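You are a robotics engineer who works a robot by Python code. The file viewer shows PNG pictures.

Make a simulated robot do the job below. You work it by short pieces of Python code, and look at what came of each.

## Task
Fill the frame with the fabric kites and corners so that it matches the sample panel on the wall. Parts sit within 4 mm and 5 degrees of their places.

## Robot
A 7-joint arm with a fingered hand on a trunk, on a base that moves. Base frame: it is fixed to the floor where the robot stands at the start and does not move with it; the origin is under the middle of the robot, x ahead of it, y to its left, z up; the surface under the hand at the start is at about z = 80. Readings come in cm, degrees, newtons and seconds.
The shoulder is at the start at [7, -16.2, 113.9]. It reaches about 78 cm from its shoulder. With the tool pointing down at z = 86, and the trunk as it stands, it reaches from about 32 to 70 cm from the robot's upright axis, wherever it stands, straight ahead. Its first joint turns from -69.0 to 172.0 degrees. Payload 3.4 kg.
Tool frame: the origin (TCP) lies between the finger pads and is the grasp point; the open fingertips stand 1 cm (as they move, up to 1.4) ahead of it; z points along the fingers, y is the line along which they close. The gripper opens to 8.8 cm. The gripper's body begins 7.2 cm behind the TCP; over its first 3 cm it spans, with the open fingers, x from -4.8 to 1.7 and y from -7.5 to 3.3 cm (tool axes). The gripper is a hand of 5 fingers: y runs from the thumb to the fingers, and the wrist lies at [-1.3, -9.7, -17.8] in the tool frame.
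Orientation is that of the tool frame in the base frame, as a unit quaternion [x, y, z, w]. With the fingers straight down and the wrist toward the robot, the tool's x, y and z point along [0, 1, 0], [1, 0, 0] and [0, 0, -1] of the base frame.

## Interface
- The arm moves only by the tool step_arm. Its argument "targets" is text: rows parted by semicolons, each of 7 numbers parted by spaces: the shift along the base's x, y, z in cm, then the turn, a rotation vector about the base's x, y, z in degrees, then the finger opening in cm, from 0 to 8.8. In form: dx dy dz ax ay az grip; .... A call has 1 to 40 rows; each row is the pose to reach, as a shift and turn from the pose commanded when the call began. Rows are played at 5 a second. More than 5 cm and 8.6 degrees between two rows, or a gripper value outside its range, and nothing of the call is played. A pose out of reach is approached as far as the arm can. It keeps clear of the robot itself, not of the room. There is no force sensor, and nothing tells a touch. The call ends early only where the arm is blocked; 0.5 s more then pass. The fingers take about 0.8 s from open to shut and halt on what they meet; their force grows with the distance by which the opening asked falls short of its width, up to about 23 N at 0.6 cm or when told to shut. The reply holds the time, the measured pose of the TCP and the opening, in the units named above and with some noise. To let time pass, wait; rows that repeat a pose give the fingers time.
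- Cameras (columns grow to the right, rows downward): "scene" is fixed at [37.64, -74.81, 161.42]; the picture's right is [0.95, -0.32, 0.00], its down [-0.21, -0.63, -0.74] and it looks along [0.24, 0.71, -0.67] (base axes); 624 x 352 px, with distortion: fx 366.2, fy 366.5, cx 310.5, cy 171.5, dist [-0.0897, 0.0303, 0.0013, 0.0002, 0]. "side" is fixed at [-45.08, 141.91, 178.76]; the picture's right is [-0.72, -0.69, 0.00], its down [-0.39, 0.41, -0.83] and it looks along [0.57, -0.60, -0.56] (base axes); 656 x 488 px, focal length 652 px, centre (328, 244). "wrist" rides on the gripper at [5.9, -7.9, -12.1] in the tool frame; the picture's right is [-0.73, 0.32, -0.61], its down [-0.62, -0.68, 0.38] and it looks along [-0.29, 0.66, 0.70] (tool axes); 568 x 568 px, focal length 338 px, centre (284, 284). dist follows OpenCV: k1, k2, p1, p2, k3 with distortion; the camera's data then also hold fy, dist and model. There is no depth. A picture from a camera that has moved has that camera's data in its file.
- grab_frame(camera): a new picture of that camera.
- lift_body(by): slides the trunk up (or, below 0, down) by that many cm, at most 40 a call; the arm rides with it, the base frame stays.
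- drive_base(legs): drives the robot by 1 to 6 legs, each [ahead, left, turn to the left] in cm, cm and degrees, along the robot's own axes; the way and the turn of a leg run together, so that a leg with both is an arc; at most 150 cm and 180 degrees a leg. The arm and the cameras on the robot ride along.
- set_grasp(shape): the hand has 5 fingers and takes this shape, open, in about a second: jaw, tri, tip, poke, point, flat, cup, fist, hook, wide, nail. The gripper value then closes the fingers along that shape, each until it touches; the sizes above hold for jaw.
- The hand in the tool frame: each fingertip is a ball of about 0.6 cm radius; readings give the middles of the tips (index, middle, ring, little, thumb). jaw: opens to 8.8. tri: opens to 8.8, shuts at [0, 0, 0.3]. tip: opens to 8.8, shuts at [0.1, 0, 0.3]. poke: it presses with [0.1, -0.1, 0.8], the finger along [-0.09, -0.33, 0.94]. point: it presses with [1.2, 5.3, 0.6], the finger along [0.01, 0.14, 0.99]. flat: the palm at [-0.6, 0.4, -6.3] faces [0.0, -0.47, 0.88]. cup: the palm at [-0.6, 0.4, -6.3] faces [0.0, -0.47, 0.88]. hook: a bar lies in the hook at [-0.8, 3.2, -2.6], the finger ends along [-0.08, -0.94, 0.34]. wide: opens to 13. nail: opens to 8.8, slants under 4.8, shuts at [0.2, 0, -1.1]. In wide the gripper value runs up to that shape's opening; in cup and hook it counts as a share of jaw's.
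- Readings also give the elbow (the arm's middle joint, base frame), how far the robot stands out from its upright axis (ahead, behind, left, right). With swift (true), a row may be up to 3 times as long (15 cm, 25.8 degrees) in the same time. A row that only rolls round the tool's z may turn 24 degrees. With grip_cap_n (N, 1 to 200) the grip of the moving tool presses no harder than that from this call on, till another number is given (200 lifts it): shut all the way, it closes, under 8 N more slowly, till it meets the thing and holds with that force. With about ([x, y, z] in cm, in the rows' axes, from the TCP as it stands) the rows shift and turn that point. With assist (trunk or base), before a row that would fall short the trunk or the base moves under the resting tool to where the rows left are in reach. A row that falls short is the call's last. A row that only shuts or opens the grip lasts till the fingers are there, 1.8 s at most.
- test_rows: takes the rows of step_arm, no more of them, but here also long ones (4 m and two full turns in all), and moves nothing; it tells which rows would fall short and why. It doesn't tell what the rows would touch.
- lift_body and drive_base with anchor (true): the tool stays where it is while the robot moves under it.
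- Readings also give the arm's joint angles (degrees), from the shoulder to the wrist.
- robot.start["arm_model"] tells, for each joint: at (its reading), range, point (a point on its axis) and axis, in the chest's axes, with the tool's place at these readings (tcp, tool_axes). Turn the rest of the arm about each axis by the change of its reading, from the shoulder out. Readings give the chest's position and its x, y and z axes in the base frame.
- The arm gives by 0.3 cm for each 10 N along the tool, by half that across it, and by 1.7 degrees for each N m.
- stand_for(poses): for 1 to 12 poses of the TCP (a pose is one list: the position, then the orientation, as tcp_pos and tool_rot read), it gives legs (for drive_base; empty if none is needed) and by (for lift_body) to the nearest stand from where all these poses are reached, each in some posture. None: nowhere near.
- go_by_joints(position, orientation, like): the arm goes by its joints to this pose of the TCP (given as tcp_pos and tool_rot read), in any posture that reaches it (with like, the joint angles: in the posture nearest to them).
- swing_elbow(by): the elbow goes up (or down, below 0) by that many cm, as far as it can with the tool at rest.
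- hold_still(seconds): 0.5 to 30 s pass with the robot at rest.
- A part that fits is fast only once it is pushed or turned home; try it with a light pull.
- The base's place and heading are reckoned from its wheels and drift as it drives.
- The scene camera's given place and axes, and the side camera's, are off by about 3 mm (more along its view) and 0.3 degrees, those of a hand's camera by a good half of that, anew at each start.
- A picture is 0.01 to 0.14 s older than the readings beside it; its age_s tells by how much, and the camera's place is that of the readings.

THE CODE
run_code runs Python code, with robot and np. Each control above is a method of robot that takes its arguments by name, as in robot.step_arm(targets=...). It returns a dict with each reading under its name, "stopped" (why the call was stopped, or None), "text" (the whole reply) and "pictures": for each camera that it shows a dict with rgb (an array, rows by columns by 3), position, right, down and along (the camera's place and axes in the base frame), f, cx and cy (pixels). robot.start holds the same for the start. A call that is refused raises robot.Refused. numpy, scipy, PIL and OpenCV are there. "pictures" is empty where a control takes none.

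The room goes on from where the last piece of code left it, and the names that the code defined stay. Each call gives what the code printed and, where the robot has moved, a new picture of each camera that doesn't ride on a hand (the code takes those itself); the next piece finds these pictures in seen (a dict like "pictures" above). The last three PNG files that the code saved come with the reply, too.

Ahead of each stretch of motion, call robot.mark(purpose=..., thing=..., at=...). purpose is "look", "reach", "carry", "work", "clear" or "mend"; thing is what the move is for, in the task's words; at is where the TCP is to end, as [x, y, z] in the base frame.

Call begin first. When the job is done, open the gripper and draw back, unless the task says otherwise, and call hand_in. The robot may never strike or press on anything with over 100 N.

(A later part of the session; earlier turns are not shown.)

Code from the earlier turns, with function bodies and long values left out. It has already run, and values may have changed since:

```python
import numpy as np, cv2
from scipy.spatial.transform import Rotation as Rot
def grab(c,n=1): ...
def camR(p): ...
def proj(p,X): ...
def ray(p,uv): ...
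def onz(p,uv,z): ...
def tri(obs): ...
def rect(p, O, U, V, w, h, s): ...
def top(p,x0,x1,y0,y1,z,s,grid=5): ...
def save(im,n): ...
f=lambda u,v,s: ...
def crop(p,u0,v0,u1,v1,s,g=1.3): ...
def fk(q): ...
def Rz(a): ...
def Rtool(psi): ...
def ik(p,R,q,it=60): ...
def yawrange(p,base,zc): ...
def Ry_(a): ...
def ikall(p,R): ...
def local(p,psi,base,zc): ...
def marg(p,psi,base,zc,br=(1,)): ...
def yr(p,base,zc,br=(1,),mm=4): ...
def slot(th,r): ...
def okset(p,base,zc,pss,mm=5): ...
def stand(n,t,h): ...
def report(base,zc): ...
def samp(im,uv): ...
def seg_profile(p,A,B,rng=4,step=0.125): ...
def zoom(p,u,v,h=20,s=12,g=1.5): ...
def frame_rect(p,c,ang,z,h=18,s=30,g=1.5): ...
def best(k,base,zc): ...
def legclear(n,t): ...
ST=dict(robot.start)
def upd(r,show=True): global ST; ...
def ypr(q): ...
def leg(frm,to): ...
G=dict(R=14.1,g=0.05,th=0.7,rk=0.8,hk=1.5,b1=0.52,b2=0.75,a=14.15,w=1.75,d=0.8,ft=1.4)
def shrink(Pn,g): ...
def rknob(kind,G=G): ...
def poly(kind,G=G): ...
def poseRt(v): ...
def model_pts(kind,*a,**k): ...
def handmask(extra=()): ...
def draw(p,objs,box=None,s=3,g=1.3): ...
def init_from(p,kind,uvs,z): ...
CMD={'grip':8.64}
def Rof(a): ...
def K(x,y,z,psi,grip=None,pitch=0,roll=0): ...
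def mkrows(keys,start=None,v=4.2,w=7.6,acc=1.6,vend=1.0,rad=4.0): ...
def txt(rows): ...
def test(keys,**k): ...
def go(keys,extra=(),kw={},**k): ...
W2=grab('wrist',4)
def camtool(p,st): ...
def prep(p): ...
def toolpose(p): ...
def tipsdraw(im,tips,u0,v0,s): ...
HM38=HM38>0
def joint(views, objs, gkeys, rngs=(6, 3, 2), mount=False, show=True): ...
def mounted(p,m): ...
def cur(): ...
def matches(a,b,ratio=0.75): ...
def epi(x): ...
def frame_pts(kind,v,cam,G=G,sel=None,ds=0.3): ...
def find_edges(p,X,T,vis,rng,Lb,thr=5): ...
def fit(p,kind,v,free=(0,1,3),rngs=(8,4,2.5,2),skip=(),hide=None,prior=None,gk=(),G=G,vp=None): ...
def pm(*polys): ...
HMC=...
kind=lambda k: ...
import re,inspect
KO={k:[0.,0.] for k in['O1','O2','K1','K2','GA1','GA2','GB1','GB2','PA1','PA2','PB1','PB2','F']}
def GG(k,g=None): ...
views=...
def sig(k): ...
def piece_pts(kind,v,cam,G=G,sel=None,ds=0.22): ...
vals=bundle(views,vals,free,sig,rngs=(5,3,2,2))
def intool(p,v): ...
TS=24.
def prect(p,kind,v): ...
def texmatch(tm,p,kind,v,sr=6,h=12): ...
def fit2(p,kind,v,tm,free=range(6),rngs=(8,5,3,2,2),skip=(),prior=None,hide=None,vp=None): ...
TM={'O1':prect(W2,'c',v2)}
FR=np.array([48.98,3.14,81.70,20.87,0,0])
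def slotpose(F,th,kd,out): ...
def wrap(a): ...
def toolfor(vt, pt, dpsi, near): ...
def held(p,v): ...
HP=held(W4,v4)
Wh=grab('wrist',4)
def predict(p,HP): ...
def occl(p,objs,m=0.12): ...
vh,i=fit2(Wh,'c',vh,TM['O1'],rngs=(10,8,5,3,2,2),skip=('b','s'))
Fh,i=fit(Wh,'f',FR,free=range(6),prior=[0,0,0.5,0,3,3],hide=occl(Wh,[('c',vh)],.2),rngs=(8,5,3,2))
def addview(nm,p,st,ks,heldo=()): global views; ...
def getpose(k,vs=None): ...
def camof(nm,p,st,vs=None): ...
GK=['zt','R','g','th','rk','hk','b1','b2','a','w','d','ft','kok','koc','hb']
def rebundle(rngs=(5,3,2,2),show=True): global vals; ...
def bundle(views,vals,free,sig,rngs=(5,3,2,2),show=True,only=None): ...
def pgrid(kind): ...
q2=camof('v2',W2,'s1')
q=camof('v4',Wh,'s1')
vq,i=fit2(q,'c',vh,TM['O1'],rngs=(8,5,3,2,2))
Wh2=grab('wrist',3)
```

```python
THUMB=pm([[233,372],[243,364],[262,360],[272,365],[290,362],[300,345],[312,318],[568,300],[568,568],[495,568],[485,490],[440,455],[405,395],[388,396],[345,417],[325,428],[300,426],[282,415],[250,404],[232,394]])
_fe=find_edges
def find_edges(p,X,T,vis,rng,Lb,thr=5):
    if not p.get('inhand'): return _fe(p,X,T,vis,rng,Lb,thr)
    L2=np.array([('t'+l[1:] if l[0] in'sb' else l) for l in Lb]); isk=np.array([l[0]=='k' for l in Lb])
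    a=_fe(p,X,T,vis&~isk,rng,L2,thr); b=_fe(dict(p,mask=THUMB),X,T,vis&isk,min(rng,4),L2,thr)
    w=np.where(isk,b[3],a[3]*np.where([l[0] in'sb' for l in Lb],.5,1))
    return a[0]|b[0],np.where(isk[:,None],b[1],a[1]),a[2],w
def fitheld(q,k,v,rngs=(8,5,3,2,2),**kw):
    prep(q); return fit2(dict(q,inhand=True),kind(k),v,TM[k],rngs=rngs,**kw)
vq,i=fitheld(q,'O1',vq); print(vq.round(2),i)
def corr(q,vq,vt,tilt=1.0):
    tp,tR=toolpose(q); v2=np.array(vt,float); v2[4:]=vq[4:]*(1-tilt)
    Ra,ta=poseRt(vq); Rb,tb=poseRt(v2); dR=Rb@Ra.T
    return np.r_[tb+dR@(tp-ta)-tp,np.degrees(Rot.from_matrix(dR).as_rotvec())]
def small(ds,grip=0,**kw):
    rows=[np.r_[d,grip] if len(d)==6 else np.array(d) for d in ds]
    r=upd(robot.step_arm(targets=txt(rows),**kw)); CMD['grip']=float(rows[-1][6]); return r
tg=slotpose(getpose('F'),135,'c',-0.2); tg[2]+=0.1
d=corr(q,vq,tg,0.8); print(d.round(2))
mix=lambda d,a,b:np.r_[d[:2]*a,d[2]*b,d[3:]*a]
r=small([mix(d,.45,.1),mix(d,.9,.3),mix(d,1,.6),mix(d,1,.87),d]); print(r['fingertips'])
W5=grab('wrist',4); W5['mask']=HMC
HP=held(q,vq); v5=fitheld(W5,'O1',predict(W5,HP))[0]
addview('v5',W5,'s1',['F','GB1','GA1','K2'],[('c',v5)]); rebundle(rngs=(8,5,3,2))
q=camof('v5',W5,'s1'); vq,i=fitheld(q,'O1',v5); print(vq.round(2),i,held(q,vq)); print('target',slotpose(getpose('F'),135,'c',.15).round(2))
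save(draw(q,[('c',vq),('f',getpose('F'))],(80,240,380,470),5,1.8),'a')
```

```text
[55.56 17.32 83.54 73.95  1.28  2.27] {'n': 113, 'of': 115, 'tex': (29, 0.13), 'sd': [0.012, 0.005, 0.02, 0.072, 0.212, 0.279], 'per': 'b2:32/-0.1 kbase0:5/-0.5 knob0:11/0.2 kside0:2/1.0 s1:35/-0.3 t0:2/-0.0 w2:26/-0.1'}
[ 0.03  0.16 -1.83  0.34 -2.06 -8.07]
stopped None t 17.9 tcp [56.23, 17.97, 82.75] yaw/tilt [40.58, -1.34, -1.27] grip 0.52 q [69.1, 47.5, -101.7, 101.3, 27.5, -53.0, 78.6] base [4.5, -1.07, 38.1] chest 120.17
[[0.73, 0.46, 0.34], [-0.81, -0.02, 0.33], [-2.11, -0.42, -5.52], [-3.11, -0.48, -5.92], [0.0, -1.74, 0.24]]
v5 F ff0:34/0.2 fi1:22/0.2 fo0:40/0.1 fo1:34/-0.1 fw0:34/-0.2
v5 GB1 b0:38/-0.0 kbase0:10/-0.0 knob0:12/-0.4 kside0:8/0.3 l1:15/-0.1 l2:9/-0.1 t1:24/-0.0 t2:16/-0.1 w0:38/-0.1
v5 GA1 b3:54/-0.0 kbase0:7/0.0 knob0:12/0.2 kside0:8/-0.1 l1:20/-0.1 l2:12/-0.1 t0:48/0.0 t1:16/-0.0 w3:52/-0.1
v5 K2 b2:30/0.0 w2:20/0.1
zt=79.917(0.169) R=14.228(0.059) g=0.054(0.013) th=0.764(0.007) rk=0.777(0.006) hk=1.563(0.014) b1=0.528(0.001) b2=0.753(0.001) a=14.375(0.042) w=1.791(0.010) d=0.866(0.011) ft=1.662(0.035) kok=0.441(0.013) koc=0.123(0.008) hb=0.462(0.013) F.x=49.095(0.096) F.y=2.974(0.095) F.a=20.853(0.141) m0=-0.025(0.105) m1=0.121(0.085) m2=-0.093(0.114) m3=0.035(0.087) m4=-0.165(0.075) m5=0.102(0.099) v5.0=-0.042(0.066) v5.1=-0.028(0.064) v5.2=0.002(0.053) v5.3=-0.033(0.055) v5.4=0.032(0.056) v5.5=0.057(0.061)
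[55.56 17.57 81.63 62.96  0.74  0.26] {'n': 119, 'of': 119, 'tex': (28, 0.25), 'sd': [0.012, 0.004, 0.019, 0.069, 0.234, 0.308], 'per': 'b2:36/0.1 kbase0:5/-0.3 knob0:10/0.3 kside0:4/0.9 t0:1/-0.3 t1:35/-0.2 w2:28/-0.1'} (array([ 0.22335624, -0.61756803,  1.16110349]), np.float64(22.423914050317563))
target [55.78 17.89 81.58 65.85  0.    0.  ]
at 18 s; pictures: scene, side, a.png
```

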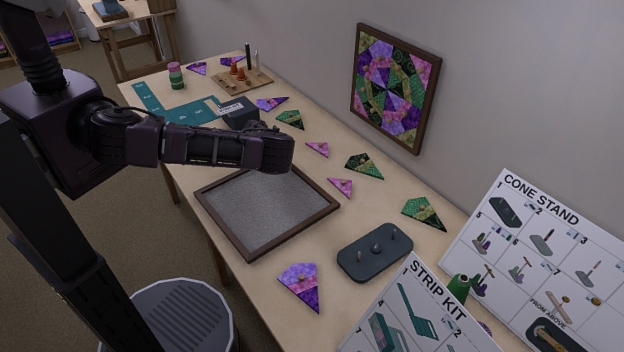

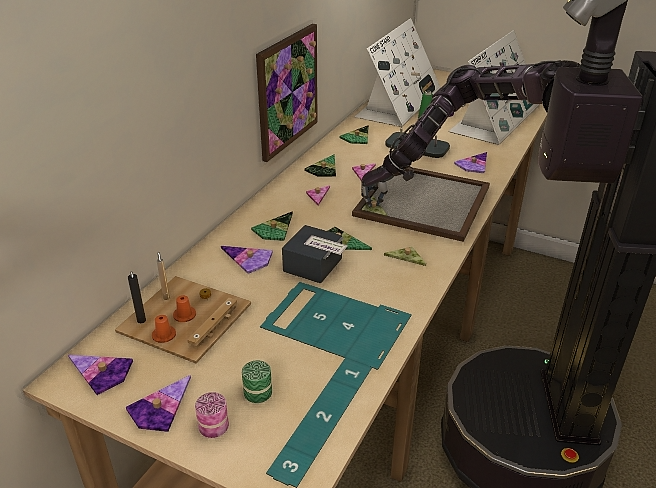

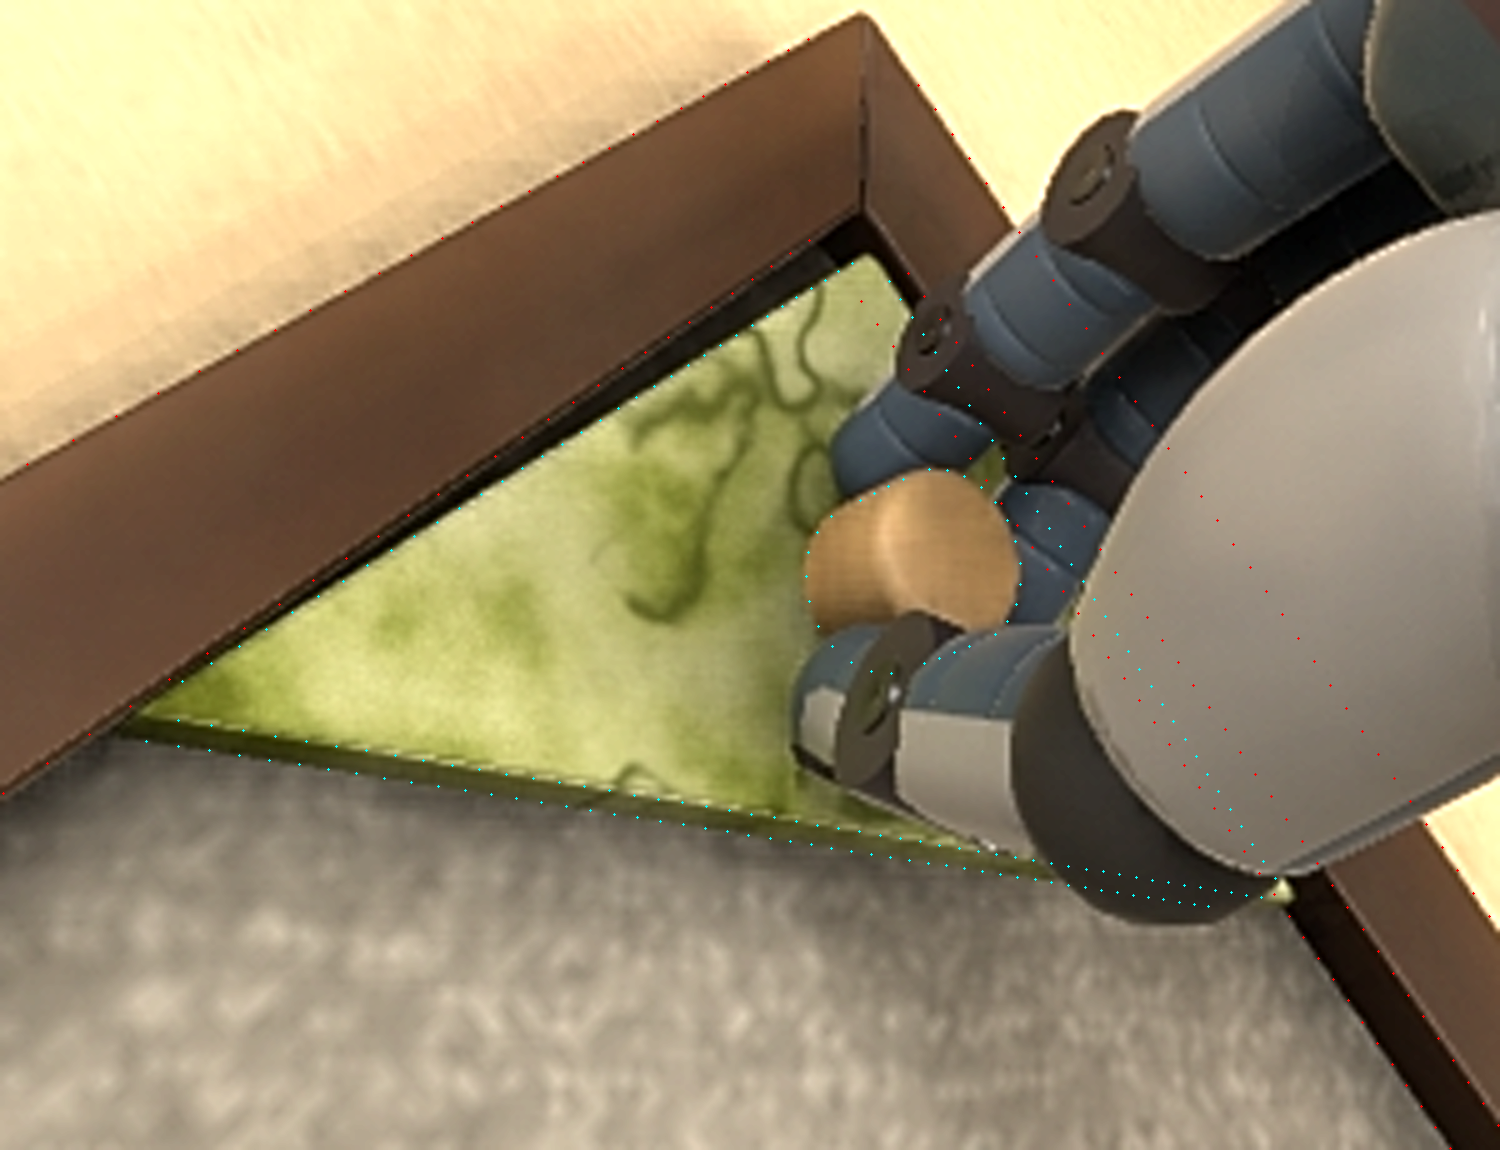

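```python
tg=slotpose(getpose('F'),135,'c',0.2); tg[2]-=0.12
d=corr(q,vq,tg,0.); print(d.round(2))
r=small([mix(d,.5,.1),mix(d,1,.4),d]); print(r['fingertips'])
NV=[6]
def look(k,ks,st,HP,mask=HMC,rngs=(8,5,3,2),show=True,n=4):
    p=grab('wrist',n); p['mask']=mask; v=fitheld(p,k,predict(p,HP),rngs=(12,8,5,3,2))[0]; nm='v%d'%NV[0]; NV[0]+=1
    addview(nm,p,st,ks,[(kind(k),v)]); rebundle(rngs=rngs,show=show)
    q=camof(nm,p,st); HP=held(p,v); vq,i=fitheld(q,k,predict(q,HP)); print('held',vq.round(2),i,held(q,vq)); return q,vq
q,vq=look('O1',['F','GB1','GA1','K2'],'s1',held(q,vq)); print('target',slotpose(getpose('F'),135,'c',.2).round(2))
save(draw(q,[('c',vq),('f',getpose('F'))],(80,240,380,470),5,1.8),'a')
```

```text
[ 0.23  0.39 -0.17 -0.    0.    2.89]
stopped None t 19.1 tcp [56.42, 18.49, 82.76] yaw/tilt [43.35, -1.36, -1.41] grip 0.41 q [69.6, 47.2, -102.2, 99.9, 28.5, -50.2, 75.5] base [4.49, -1.07, 38.1] chest 120.18
[[0.81, 0.35, 0.33], [-0.73, -0.15, 0.32], [-2.11, -0.42, -5.52], [-3.11, -0.48, -5.92], [0.0, -1.74, 0.24]]
v6 F ff0:30/0.1 fi1:35/0.5 fo0:35/0.2 fo1:33/-0.2 fw0:31/-0.3
v6 GB1 b0:40/0.0 kbase0:10/-0.0 knob0:12/-0.4 kside0:8/0.4 l1:19/-0.0 l2:11/-0.0 t1:24/0.0 t2:19/-0.1 w0:39/-0.1
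v6 GA1 b3:54/-0.0 kbase0:8/-0.1 knob0:12/0.1 kside0:8/-0.0 l1:20/-0.2 l2:12/-0.1 t0:48/0.0 t1:16/-0.0 t2:19/0.2 w3:52/-0.0
v6 K2 b2:28/0.0 t1:13/-0.1 w2:23/-0.0
zt=79.916(0.166) R=14.224(0.058) g=0.052(0.012) th=0.764(0.006) rk=0.778(0.005) hk=1.567(0.012) b1=0.528(0.001) b2=0.753(0.001) a=14.373(0.040) w=1.796(0.008) d=0.866(0.009) ft=1.661(0.034) kok=0.442(0.011) koc=0.122(0.008) hb=0.462(0.011) F.x=49.131(0.090) F.y=2.988(0.088) F.a=20.888(0.136) m0=-0.014(0.105) m1=0.134(0.084) m2=-0.094(0.113) m3=0.024(0.085) m4=-0.150(0.071) m5=0.106(0.096) v6.0=-0.047(0.055) v6.1=-0.077(0.053) v6.2=-0.004(0.047) v6.3=0.019(0.049) v6.4=0.059(0.051) v6.5=-0.060(0.052)
held [55.82 17.98 81.54 65.91 -0.18  0.81] {'n': 120, 'of': 120, 'tex': (29, 0.24), 'sd': [0.012, 0.004, 0.018, 0.065, 0.232, 0.302], 'per': 'b2:36/0.1 kbase0:6/-0.3 knob0:10/0.3 kside0:4/0.9 t0:1/-0.1 t1:35/-0.2 w2:28/-0.0'} (array([ 0.2507278 , -0.62263031,  1.18575661]), np.float64(22.460916440398023))
target [55.83 17.95 81.58 65.89  0.    0.  ]
at 19 s; pictures: scene, side, a.png
```

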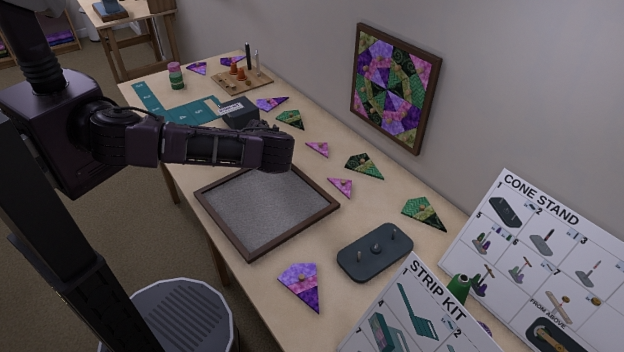

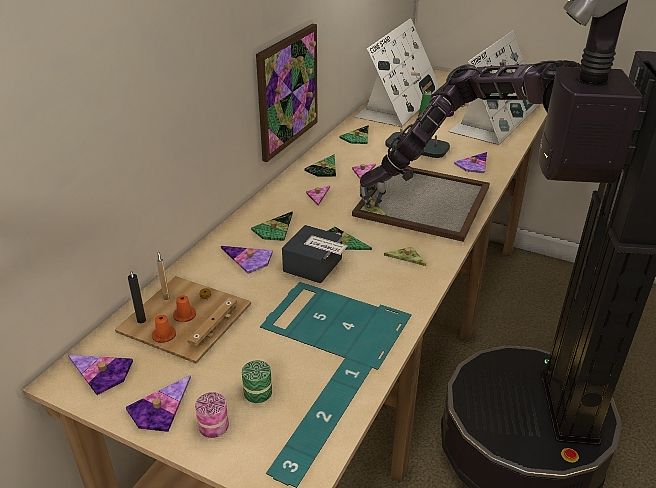

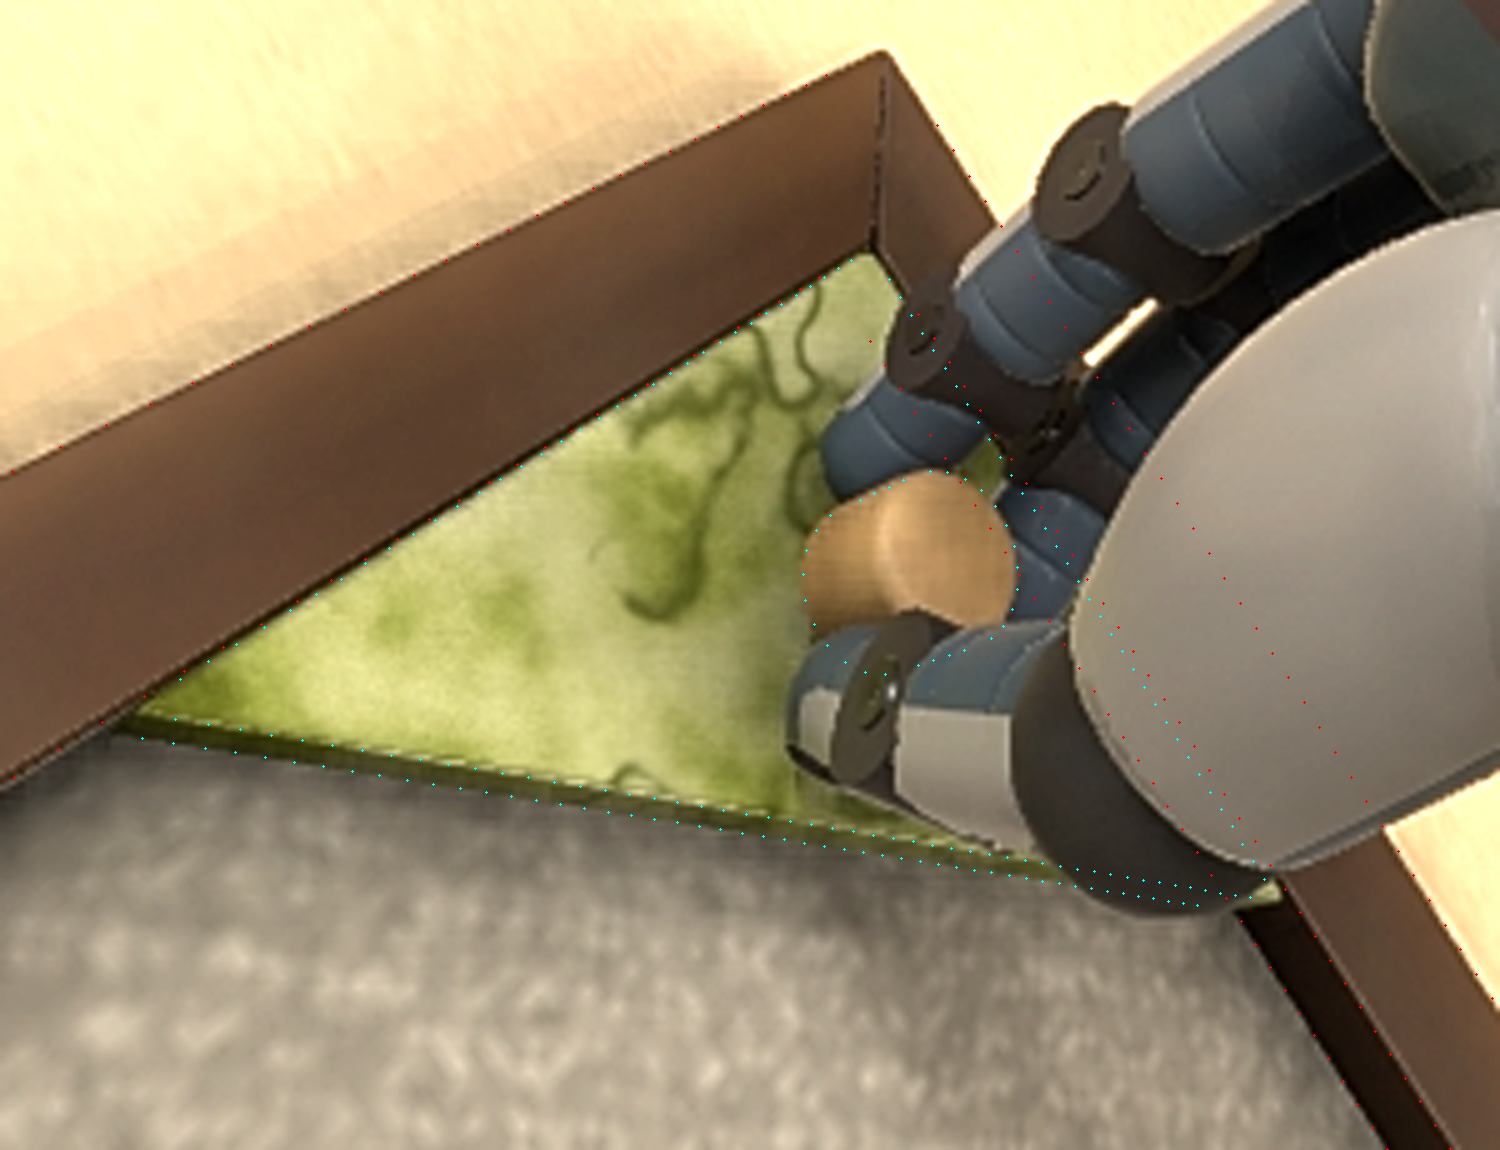

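```python
def release(name,up=3.5):
    c=cur(); robot.mark(purpose='clear',thing=name,at=(c[:3]+[0,0,up]).round(1).tolist())
    return small([[0,0,0,0,0,0,2.4],[0,0,0.25,0,0,0,2.6],[0,0,1.0,0,0,0,2.8],[0,0,2.3,0,0,0,3.2],[0,0,up,0,0,0,3.4]])
r=release('olive corner'); print(r['fingertips'])
def setp(k,v,inn=0): vals.update({k+'.x':v[0],k+'.y':v[1],k+'.a':v[3],k+'.in':inn})
def lookfree(ks,st,mask=None,rngs=(8,5,3,2),show=True,n=4):
    p=grab('wrist',n); p['mask']=(HM38|HMC) if mask is None else mask; nm='v%d'%NV[0]; NV[0]+=1
    addview(nm,p,st,ks); rebundle(rngs=rngs,show=show); return camof(nm,p,st)
setp('O1p',vq,1); KO['O1p']=[0,0]
q=lookfree(['F','GB1','GA1','K2','O1p'],'s1'); print(getpose('O1p').round(2),slotpose(getpose('F'),135,'c',.2).round(2))
save(draw(q,[(kind(k),getpose(k)) for k in['F','O1p']],(40,240,400,520),4,1.6),'a')
```

```text
stopped None t 21.4 tcp [56.48, 18.54, 86.07] yaw/tilt [43.61, -1.5, -1.47] grip 3.49 q [74.0, 49.1, -102.3, 104.1, 32.6, -53.1, 73.8] base [4.5, -1.07, 38.1] chest 120.39
[[0.74, 2.35, 0.32], [-0.72, 2.25, 0.27], [-2.11, -0.58, -4.71], [-2.99, -0.67, -5.13], [-0.01, -2.45, 0.21]]
v7 F ff0:1/-0.5 fi1:24/-2.3 fo1:8/-2.7
v7 GB1 b0:39/-0.0 kbase0:10/-0.0 knob0:12/-0.1 kside0:8/-0.0 l1:20/0.0 l2:12/0.1 t1:24/0.0 t2:24/-0.1 t3:28/0.0 w0:39/-0.1
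v7 GA1 b3:52/0.1 kbase0:10/-0.1 knob0:12/-0.0 kside0:8/-0.0 l1:20/-0.0 l2:12/-0.0 t0:46/0.1 t1:17/0.0 t2:18/0.1 w3:50/0.0
v7 K2 b2:29/-0.0 kbase0:10/-0.0 knob0:12/0.0 kside0:8/-0.1 t0:11/-0.1 t1:30/-0.0 w2:28/-0.1
v7 O1p kbase0:10/0.0 knob0:5/0.4 kside0:6/0.3 s2:31/-0.1 t0:8/-0.2 t1:35/-0.0
zt=79.911(0.164) R=14.186(0.052) g=0.043(0.010) th=0.762(0.005) rk=0.779(0.005) hk=1.567(0.010) b1=0.528(0.001) b2=0.753(0.001) a=14.357(0.039) w=1.789(0.008) d=0.866(0.009) ft=1.681(0.029) kok=0.440(0.010) koc=0.118(0.007) hb=0.462(0.010) F.x=49.100(0.085) F.y=3.040(0.084) F.a=20.871(0.133) m0=-0.002(0.104) m1=0.132(0.083) m2=-0.077(0.113) m3=0.016(0.083) m4=-0.144(0.068) m5=0.109(0.094) v7.0=0.103(0.050) v7.1=-0.130(0.050) v7.2=0.069(0.042) v7.3=-0.019(0.045) v7.4=0.009(0.055) v7.5=0.123(0.051)
[56.24 18.33 81.49 65.91  0.    0.  ] [55.78 17.96 81.59 65.87  0.    0.  ]
at 21 s; pictures: scene, side, a.png
```

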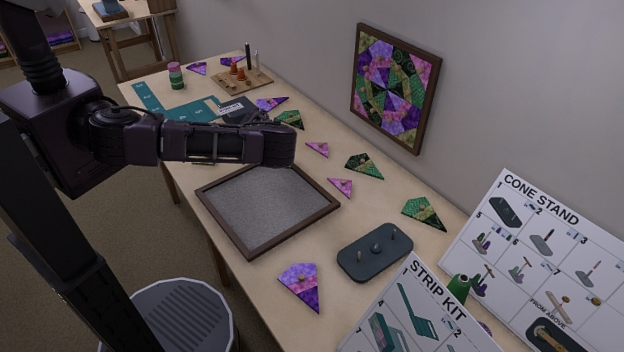

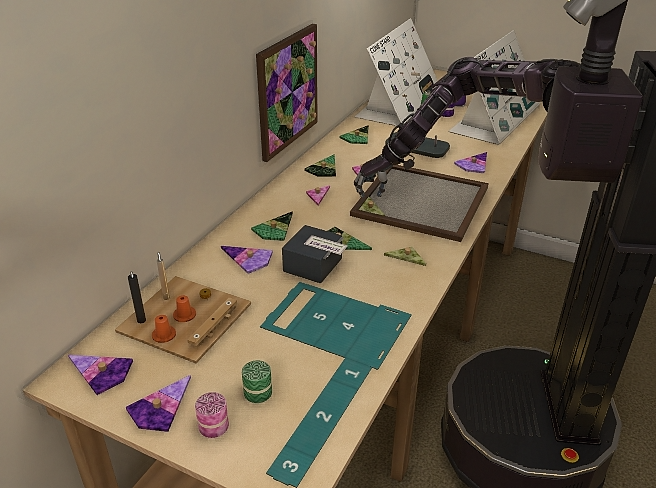

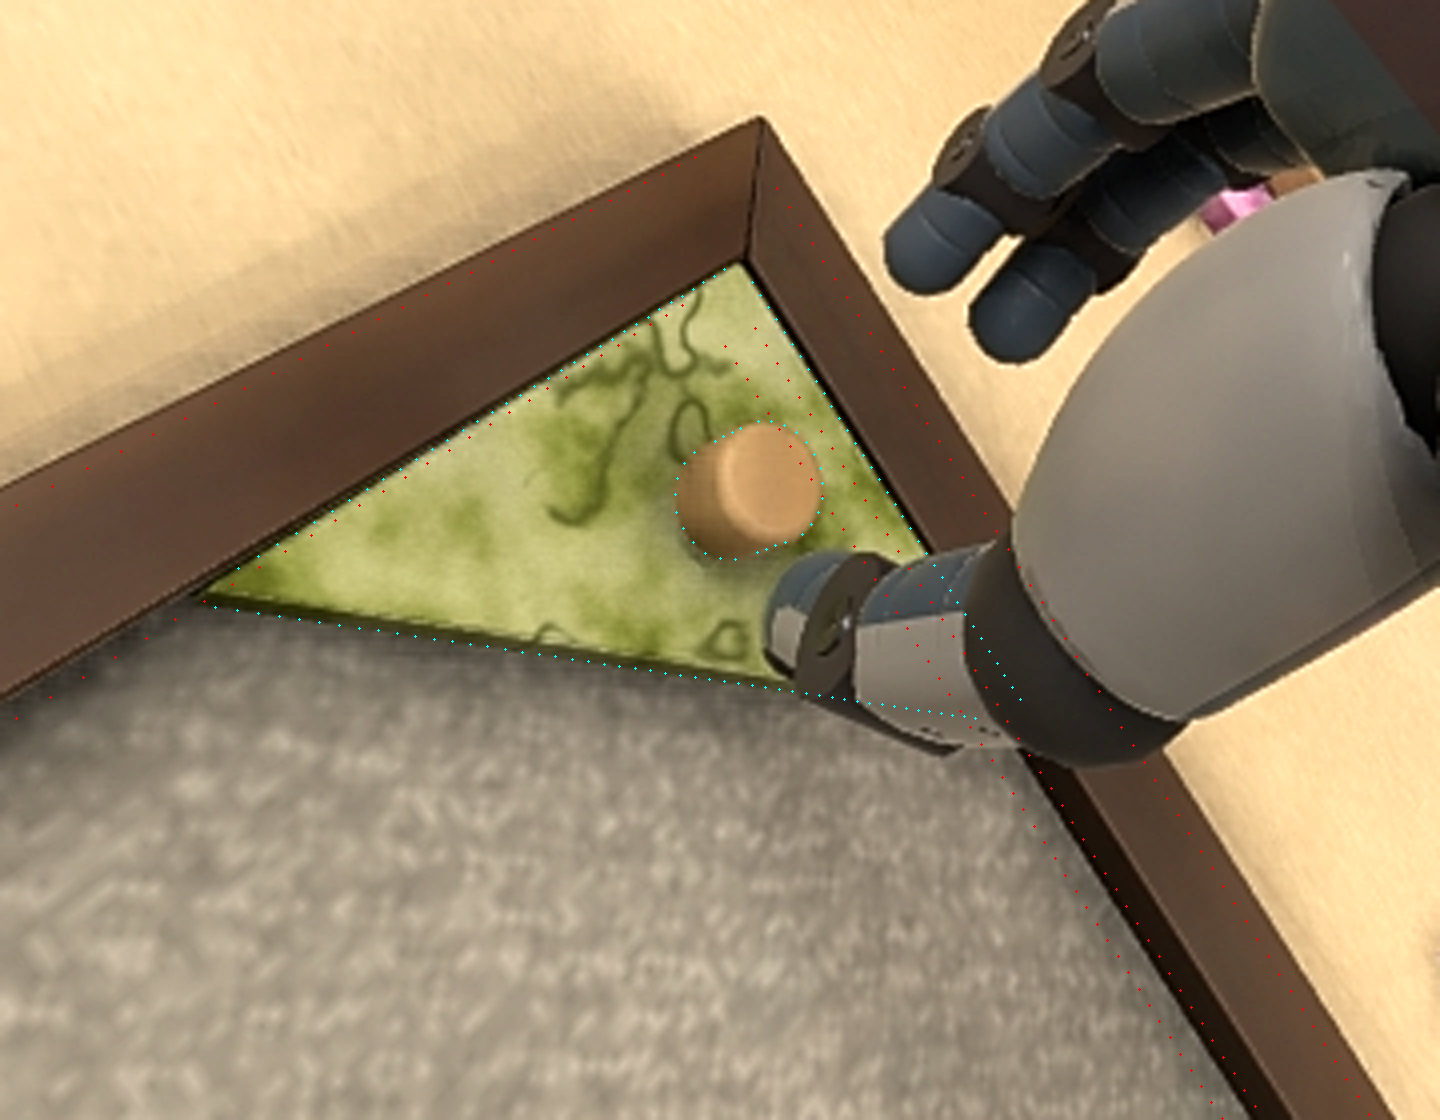

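```python
kind=lambda k:'f' if k[0]=='F' else('c' if k[0] in'OK' else'k')
def getpose(k,vs=None):
    vs=vs or vals
    if k[0]=='F': return np.array([vs[k+'.x'],vs[k+'.y'],vs['zt']+vs['ft'],vs[k+'.a'],0,0])
    if vs.get(k+'.in',0):
        a=np.radians(vs['F.a']); c,s=np.cos(a),np.sin(a); x,y=vs[k+'.x'],vs[k+'.y']
        return np.array([vs['F.x']+c*x-s*y,vs['F.y']+s*x+c*y,vs['zt']+vs['ft']-vs['d']+vs['th'],vs[k+'.a']+vs['F.a'],0,0])
    return np.array([vs[k+'.x'],vs[k+'.y'],vs['zt']+vs['th'],vs[k+'.a'],0,0])
def setp(k,v,inn=0):
    v=np.array(v,float)
    if inn: v[:3]=Rz(-vals['F.a'])@(v[:3]-[vals['F.x'],vals['F.y'],0]); v[3]=wrap(v[3]-vals['F.a'])
    vals.update({k+'.x':v[0],k+'.y':v[1],k+'.a':v[3],k+'.in':inn})
def bundle(views,vals,free,sig,rngs=(5,3,2,2),show=True):
    vals=dict(vals); v0={k:(0 if re.match(r'(v\d+\.|m)\d$',k) else v) for k,v in vals.items()}; v0['R']=14.17; ix={k:i for i,k in enumerate(free)}
    def obj(vs,k): return getpose(k,vs),{n:vs.get(n,G[n]) for n in G}
    for rng in rngs:
        obs=[]
        for nm,p,st,ks in views:
            prep(p); q=camof(nm,p,st,vals); ins=[k for k in ks if vals.get(k+'.in',0)]
            for k in ks:
                v,g=obj(vals,k); X,T,sel,Lb,vis=model_pts(kind(k),v,q['position'],g)
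                if 'hide' in p: vis=vis&~p['hide'](k,X,Lb)
                if k in ins or (k=='F' and ins):
                    oth=[(kind(n),getpose(n,vals)) for n in ins if n!=k]; vis=vis&~occl(q,oth,.12)(X)
                    low=X[:,2]<v[2]-.3
                    if k in ins:
                        top_=X+(q['position']-X)*((v[2]+.1-X[:,2])/(q['position'][2]-X[:,2]))[:,None]; Fp=getpose('F',vals); loc=(top_-Fp[:3])@Rz(Fp[3])
                        vis=vis&~(low&(np.abs(loc[:,:2]).max(1)>vals['a']-.15))
                ok,e,n,w=find_edges(q,X,T,vis,rng,Lb)
                if ok.sum()>3: obs.append((nm,p,st,k,sel,ok,e,n,w,Lb))
        def rs(vs,o):
            nm,p,st,k,sel,ok,e,n,w,Lb=o; q=camof(nm,p,st,vs); v,g=obj(vs,k)
            return ((proj(q,model_pts(kind(k),v,q['position'],g,sel)[0][ok])-e[ok])*n[ok]).sum(1)*w[ok]
        Js=[]
        for o in obs:
            r=rs(vals,o); J=np.zeros((len(r),len(free))); dep=(o[0],o[2],o[3])+(('F',) if vals.get(o[3]+'.in',0) else ())
            for k in free:
                if '.' in k and k.split('.')[0] not in dep: continue
                vs=dict(vals); vs[k]=vs.get(k,0)+1e-3; J[:,ix[k]]=(rs(vs,o)-r)/1e-3
            Js.append(J)
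        J=np.vstack(Js); pw=np.array([1/sig(k) for k in free])*0.8
        for it in range(5):
            r=np.concatenate([rs(vals,o) for o in obs]); ww=1/(1+(r/max(.4,rng/5))**2); x=np.array([vals.get(k,0)-v0.get(k,0) for k in free])
            Hh=J.T@(J*ww[:,None])+np.diag(pw**2); dx=-np.linalg.solve(Hh,J.T@(ww*r)+pw**2*x)
            for k in free: vals[k]=vals.get(k,0)+dx[ix[k]]
    sd=np.sqrt(np.diag(np.linalg.inv(Hh)))*.8; last=views[-1][0]
    if show:
        for o in obs:
            if o[0]!=last or show==2 and o[3]!='F': continue
            r=rs(vals,o)/o[8][o[5]]; L=o[9][o[5]]; print(o[0],o[3],' '.join('%s:%d/%.1f'%(l,(L==l).sum(),np.median(r[L==l])) for l in np.unique(L)))
        print(' '.join('%s=%.3f(%.3f)'%(k,vals[k],sd[ix[k]]) for k in free if '.' not in k or k.split('.')[0] in(last,'F',views[-1][2])))
    return vals
# old views see the frame at its old place
for e in('.x','.y','.a'): vals['F0'+e]=vals['F'+e]
vv=[]
for nm,p,st,ks in views[:-1]:
    if 'hide' in p: p['hide']=(lambda h:lambda k,X,Lb:h('F' if k=='F0' else k,X,Lb))(p['hide'])
    vv.append((nm,p,st,['F0' if k=='F' else k for k in ks]))
v7=views[-1]; v7[1].pop('hide'); views=vv+[v7]
vals['F.x']+=.44; vals['F.y']+=.36; setp('O1p',[56.24,18.33,0,65.91],1)
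rebundle(rngs=(8,5,3,2,2))
def rel(k,th):
    a=th-90; r=rknob(kind(k)); d=Rz(-a)@[vals[k+'.x'],vals[k+'.y'],0]; return np.round([d[0]-r,d[1],wrap(vals[k+'.a']-a)],3)
print(rel('O1p',135))
q=camof(*v7[:3]); save(draw(q,[(kind(k),getpose(k)) for k in['F','O1p']],(80,250,330,450),6,2.2),'a')
```

```text
v7 F ff0:32/0.0 fo0:37/0.1 fo1:34/0.0 fw0:34/-0.2
v7 GB1 b0:39/0.0 kbase0:10/-0.0 knob0:12/-0.0 kside0:8/0.1 l1:20/0.0 l2:12/0.1 t1:24/0.1 t2:24/-0.1 t3:28/0.0 w0:39/0.0
v7 GA1 b3:52/0.1 kbase0:10/-0.1 knob0:12/-0.0 kside0:8/-0.0 l1:20/-0.0 l2:12/-0.0 t0:46/0.1 t1:17/0.0 t2:18/0.2 w3:50/0.0
v7 K2 b2:29/-0.0 kbase0:10/-0.0 knob0:12/0.0 kside0:8/-0.1 t0:11/-0.1 t1:30/-0.1 w2:28/-0.1
v7 O1p kbase0:10/0.0 knob0:5/0.3 kside0:6/0.3 s2:31/-0.1 t0:8/-0.2 t1:35/-0.0
zt=79.905(0.164) R=14.187(0.052) g=0.044(0.010) th=0.763(0.005) rk=0.779(0.005) hk=1.567(0.010) b1=0.528(0.001) b2=0.753(0.001) a=14.365(0.039) w=1.789(0.008) d=0.869(0.008) ft=1.677(0.029) kok=0.440(0.010) koc=0.118(0.007) hb=0.463(0.010) F.x=49.414(0.085) F.y=3.474(0.085) F.a=20.336(0.147) m0=-0.003(0.104) m1=0.131(0.083) m2=-0.077(0.113) m3=0.015(0.083) m4=-0.144(0.068) m5=0.111(0.093) v7.0=0.087(0.050) v7.1=-0.105(0.051) v7.2=0.049(0.042) v7.3=-0.030(0.045) v7.4=-0.035(0.056) v7.5=0.095(0.051)
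[0.217 0.009 0.544]
at 21 s; pictures: a.png
```

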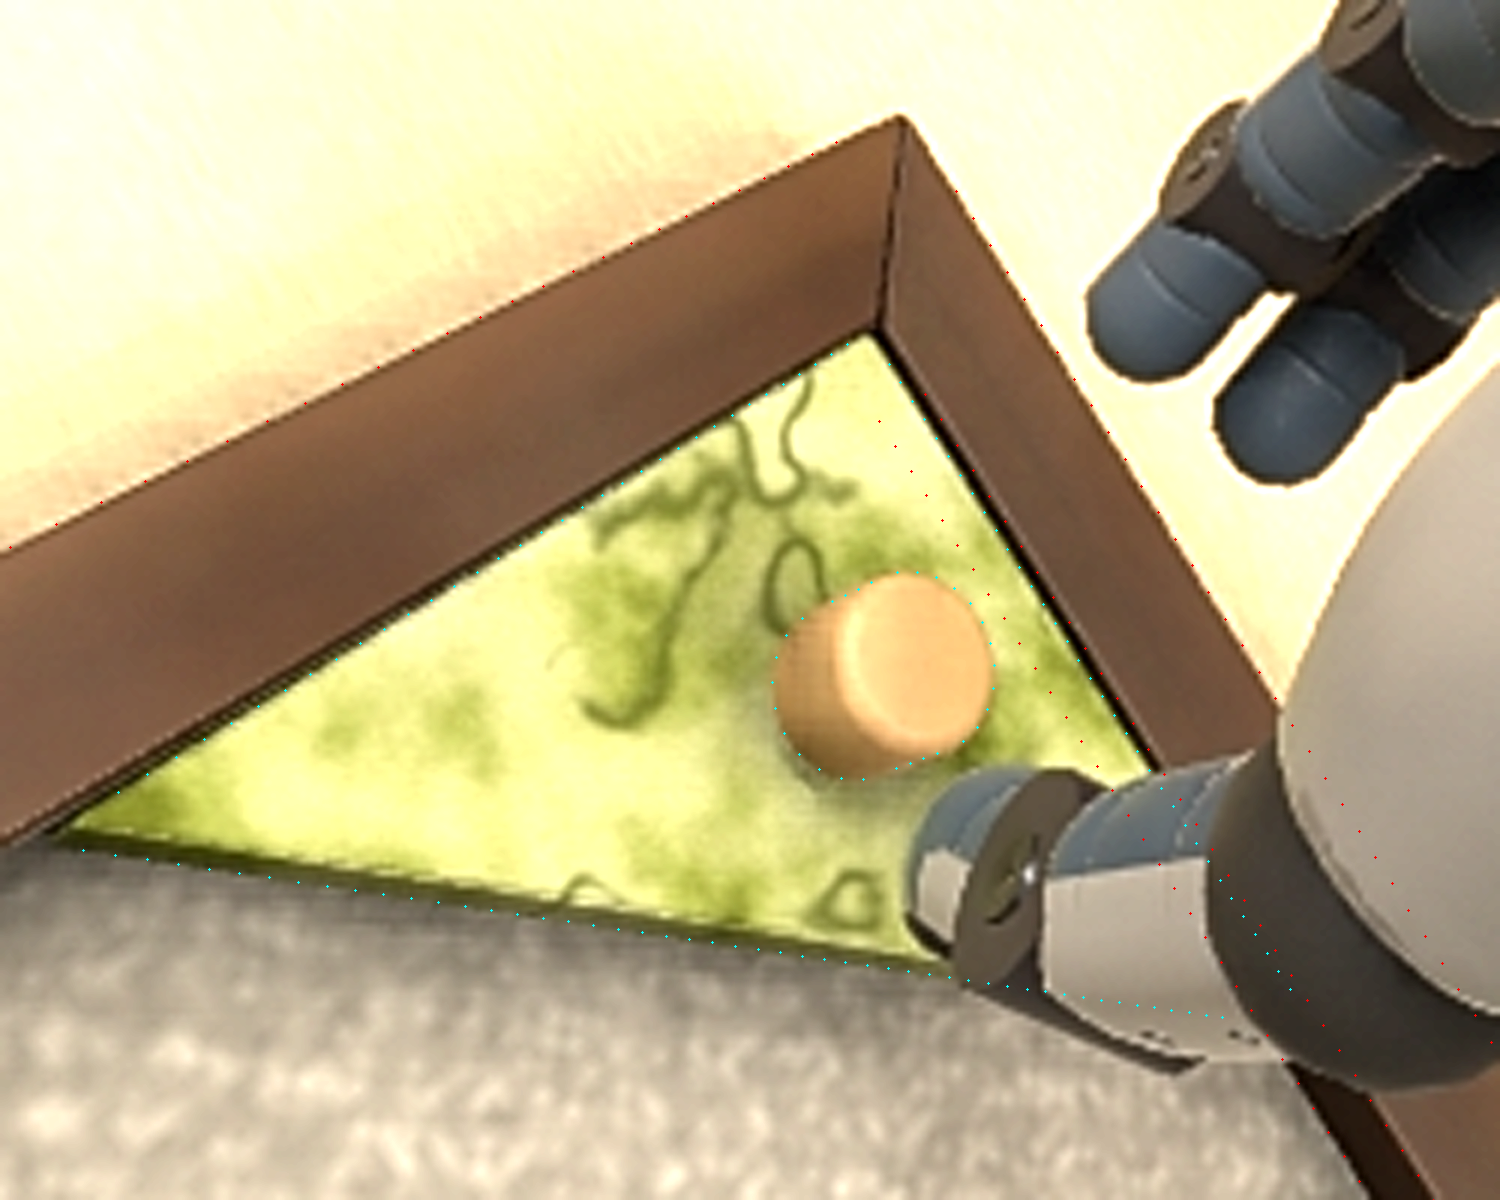

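```python
CALV=list(views)
LIVE=['GA1','GB2','PA2','K1','GB1','K2','O2','O1p']; STN=['s1']
def inview(q,k):
    v=getpose(k); R,t=poseRt(v); X=np.c_[poly(kind(k)),np.zeros(len(poly(kind(k))))]@R.T+t; X=np.r_[X,[t]]; X=np.r_[X,(X+np.roll(X,1,0))/2]
    if ((X-q['position'])@q['along']).min()<3 or np.linalg.norm(t-q['position'])>62: return False
    uv=proj(q,X); ok=(uv>5).all(1)&(uv<562).all(1); ii=np.clip(uv.round(),0,567).astype(int); return (ok&~q['mask'][ii[:,1],ii[:,0]]).sum()>=3
def solve(p,heldo=(),loose=(),newstand=False,rngs=(8,5,3,2),show=2,fsd=0.3,nm=None,drop=()):
    global vals
    st=STN[0]
    if nm is None: nm='v%d'%NV[0]; NV[0]+=1
    q=camof(nm,p,st); ks=[k for k in LIVE if inview(q,k) and k not in drop]
    if np.linalg.norm(q['position'][:2]-getpose('F')[:2])<55 and 'F' not in drop: ks=['F']+ks
    oc=occl(p,list(heldo),.2); p['hide']=lambda k,X,Lb:oc(X-(q['position']-p['position']))
    if heldo:
        # held part given in the raw picture's frame: hide by pixels
        m=np.zeros((568,568),np.uint8)
        for kd,v in heldo:
            R,t=poseRt(v); Pn=shrink(poly(kd),-.12); X=np.r_[np.c_[Pn,np.zeros(len(Pn))],np.c_[Pn,np.full(len(Pn),-G['th'])]]@R.T+t
            cv2.fillConvexPoly(m,cv2.convexHull(proj(p,X).round().astype(np.int32)),1)
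        p2=dict(p,mask=p['mask']|(cv2.dilate(m,np.ones((5,5),np.uint8))>0))
    else: p2=dict(p)
    p2.pop('hide'); p.pop('hide')
    fr=[k+e for k in ks for e in('.x','.y','.a')]+['%s.%d'%(nm,j) for j in range(6)]+([st+e for e in('.x','.y','.a')] if newstand else [])
    def sg(k):
        n,e=k.split('.'); a=e=='a'
        if n==nm: return .1
        if n==st: return 1.5
        if n in loose: return 4 if a else 1.
        if n=='F': return fsd*(1.5 if a else 1)
        if vals.get(n+'.in',0): return .25 if a else .03
        return .25 if a else .08
    vals=bundle([(nm,p2,st,ks)],vals,fr,sg,rngs=rngs,show=show); VW[nm]=(p2,st,ks,{k:v for k,v in vals.items()})
    q=camof(nm,p,st); q['nm']=nm; q['ks']=ks; return q
VW={}
HMO=pm([[255,297],[285,256],[315,230],[375,203],[420,204],[470,228],[568,260],[568,568],[495,568],[485,490],[440,455],[405,395],[338,425],[312,438],[275,436],[225,413],[226,385],[248,372],[285,367],[293,350],[278,334],[274,318],[260,316]])
def snap(mask,n=4):
    p=grab('wrist',n); p['mask']=mask; return p
def tobase(x,psi=None):
    # map frame -> reported base frame
    st=STN[0]; a=vals.get(st+'.a',0); y=Rz(-a)@(np.array(x[:3],float)-[40+vals.get(st+'.x',0),10+vals.get(st+'.y',0),0])+[40,10,0]
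    return np.r_[y,x[3]-a] if len(x)>3 else y
def knobof(k,v): R,t=poseRt(np.array(v,float)); return t+R@[G['ko'+kind(k)],0,0]
KT=np.array([0.2,-0.15,1.36])
def grasppose(k,psi): return np.r_[tobase(knobof(k,getpose(k)))-Rtool(psi)@KT,psi]
def showv(q,extra=(),box=None,s=2,g=1.4,n='a'): save(draw(q,[(kind(k),getpose(k)) for k in q['ks']]+list(extra),box,s,g),n)
gp=grasppose('O2',135); c=cur(); print(gp)
keys=[K(c[0]-3,c[1]+1,88,c[3]+10,3.6),K(gp[0]+2,gp[1]-1,88,128,3.6),K(gp[0],gp[1],gp[2]+4,135,3.6)]
sp=slotpose(getpose('F'),315,'c',0); test(keys+[K(*gp),K(*gp[:2],87,135),K(sp[0],sp[1],87,90.6),K(sp[0],sp[1],82.8,90.6)])
```

```text
[ 34.87473147  28.56592408  82.02824279 135.        ]
27 rows: every row is in reach
fingertips at the last pose, as now bent (base frame): [[42.0, -8.9, 82.7], [43.5, -8.9, 82.7], [44.8, -11.8, 87.7], [45.7, -11.9, 88.2], [42.7, -13.6, 82.8]]
at 21 s; pictures: scene, side
```

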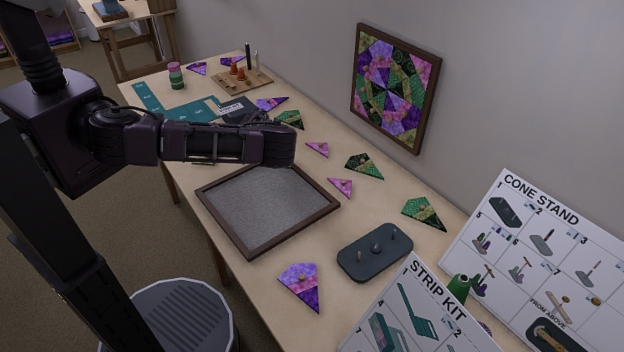

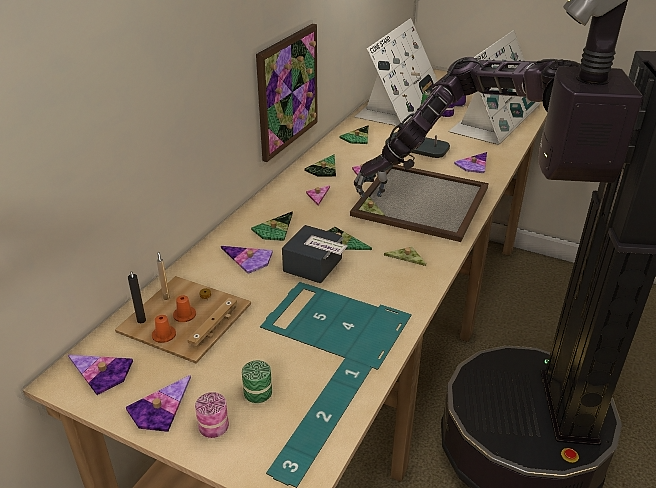

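```python
robot.mark(purpose='reach',thing='olive corner',at=gp[:3].round(1).tolist())
r=go(keys)
def prepick(k,**kw):
    p=snap(HMO); q=solve(p,loose=(k,),**kw); v,i=fit(q,kind(k),getpose(k),free=(0,1,2,3),rngs=(4,2.5,2)); print(k,getpose(k).round(2),v.round(2),i)
    TM[k]=prect(q,kind(k),getpose(k)); PRE[k]=(q,getpose(k)); tp,tR=toolpose(q)
    a=ypr(Rot.from_matrix(tR).as_quat()); dR=Rtool(a[0])@tR.T
    d=np.r_[knobof(k,getpose(k))-Rtool(a[0])@KT-tp,np.degrees(Rot.from_matrix(dR).as_rotvec())]; print('move',d.round(2)); showv(q); return q,d
PRE={}
q,d=prepick('O2')
```

```text
stopped None t 24.9 tcp [34.99, 28.41, 86.23] yaw/tilt [134.92, -0.34, 0.23] grip 3.59 q [83.5, 24.5, -114.6, 95.6, 106.7, -31.3, -40.6] base [4.5, -1.07, 38.1] chest 120.61
F.x=49.414(0.300) F.y=3.474(0.300) F.a=20.336(0.450) v8.0=-0.001(0.100) v8.1=0.001(0.100) v8.2=0.063(0.046) v8.3=-0.000(0.097) v8.4=0.001(0.098) v8.5=0.000(0.100)
O2 [ 34.88  28.35  80.67 -69.91   0.     0.  ] [ 34.87  28.35  80.65 -69.91   0.     0.  ] {'n': 153, 'of': 153, 'rms': 0.17, 'sd': [0.008, 0.014, 0.029, 0.078], 'per': 'b0:35/0.0 kbase0:10/-0.0 knob0:12/0.2 kside0:8/0.1 s1:25/-0.1 t2:28/-0.1 w0:35/-0.0'}
move [-0.21  0.22 -4.24 -0.08 -0.29  0.  ]
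at 25 s; pictures: scene, side, a.png
```

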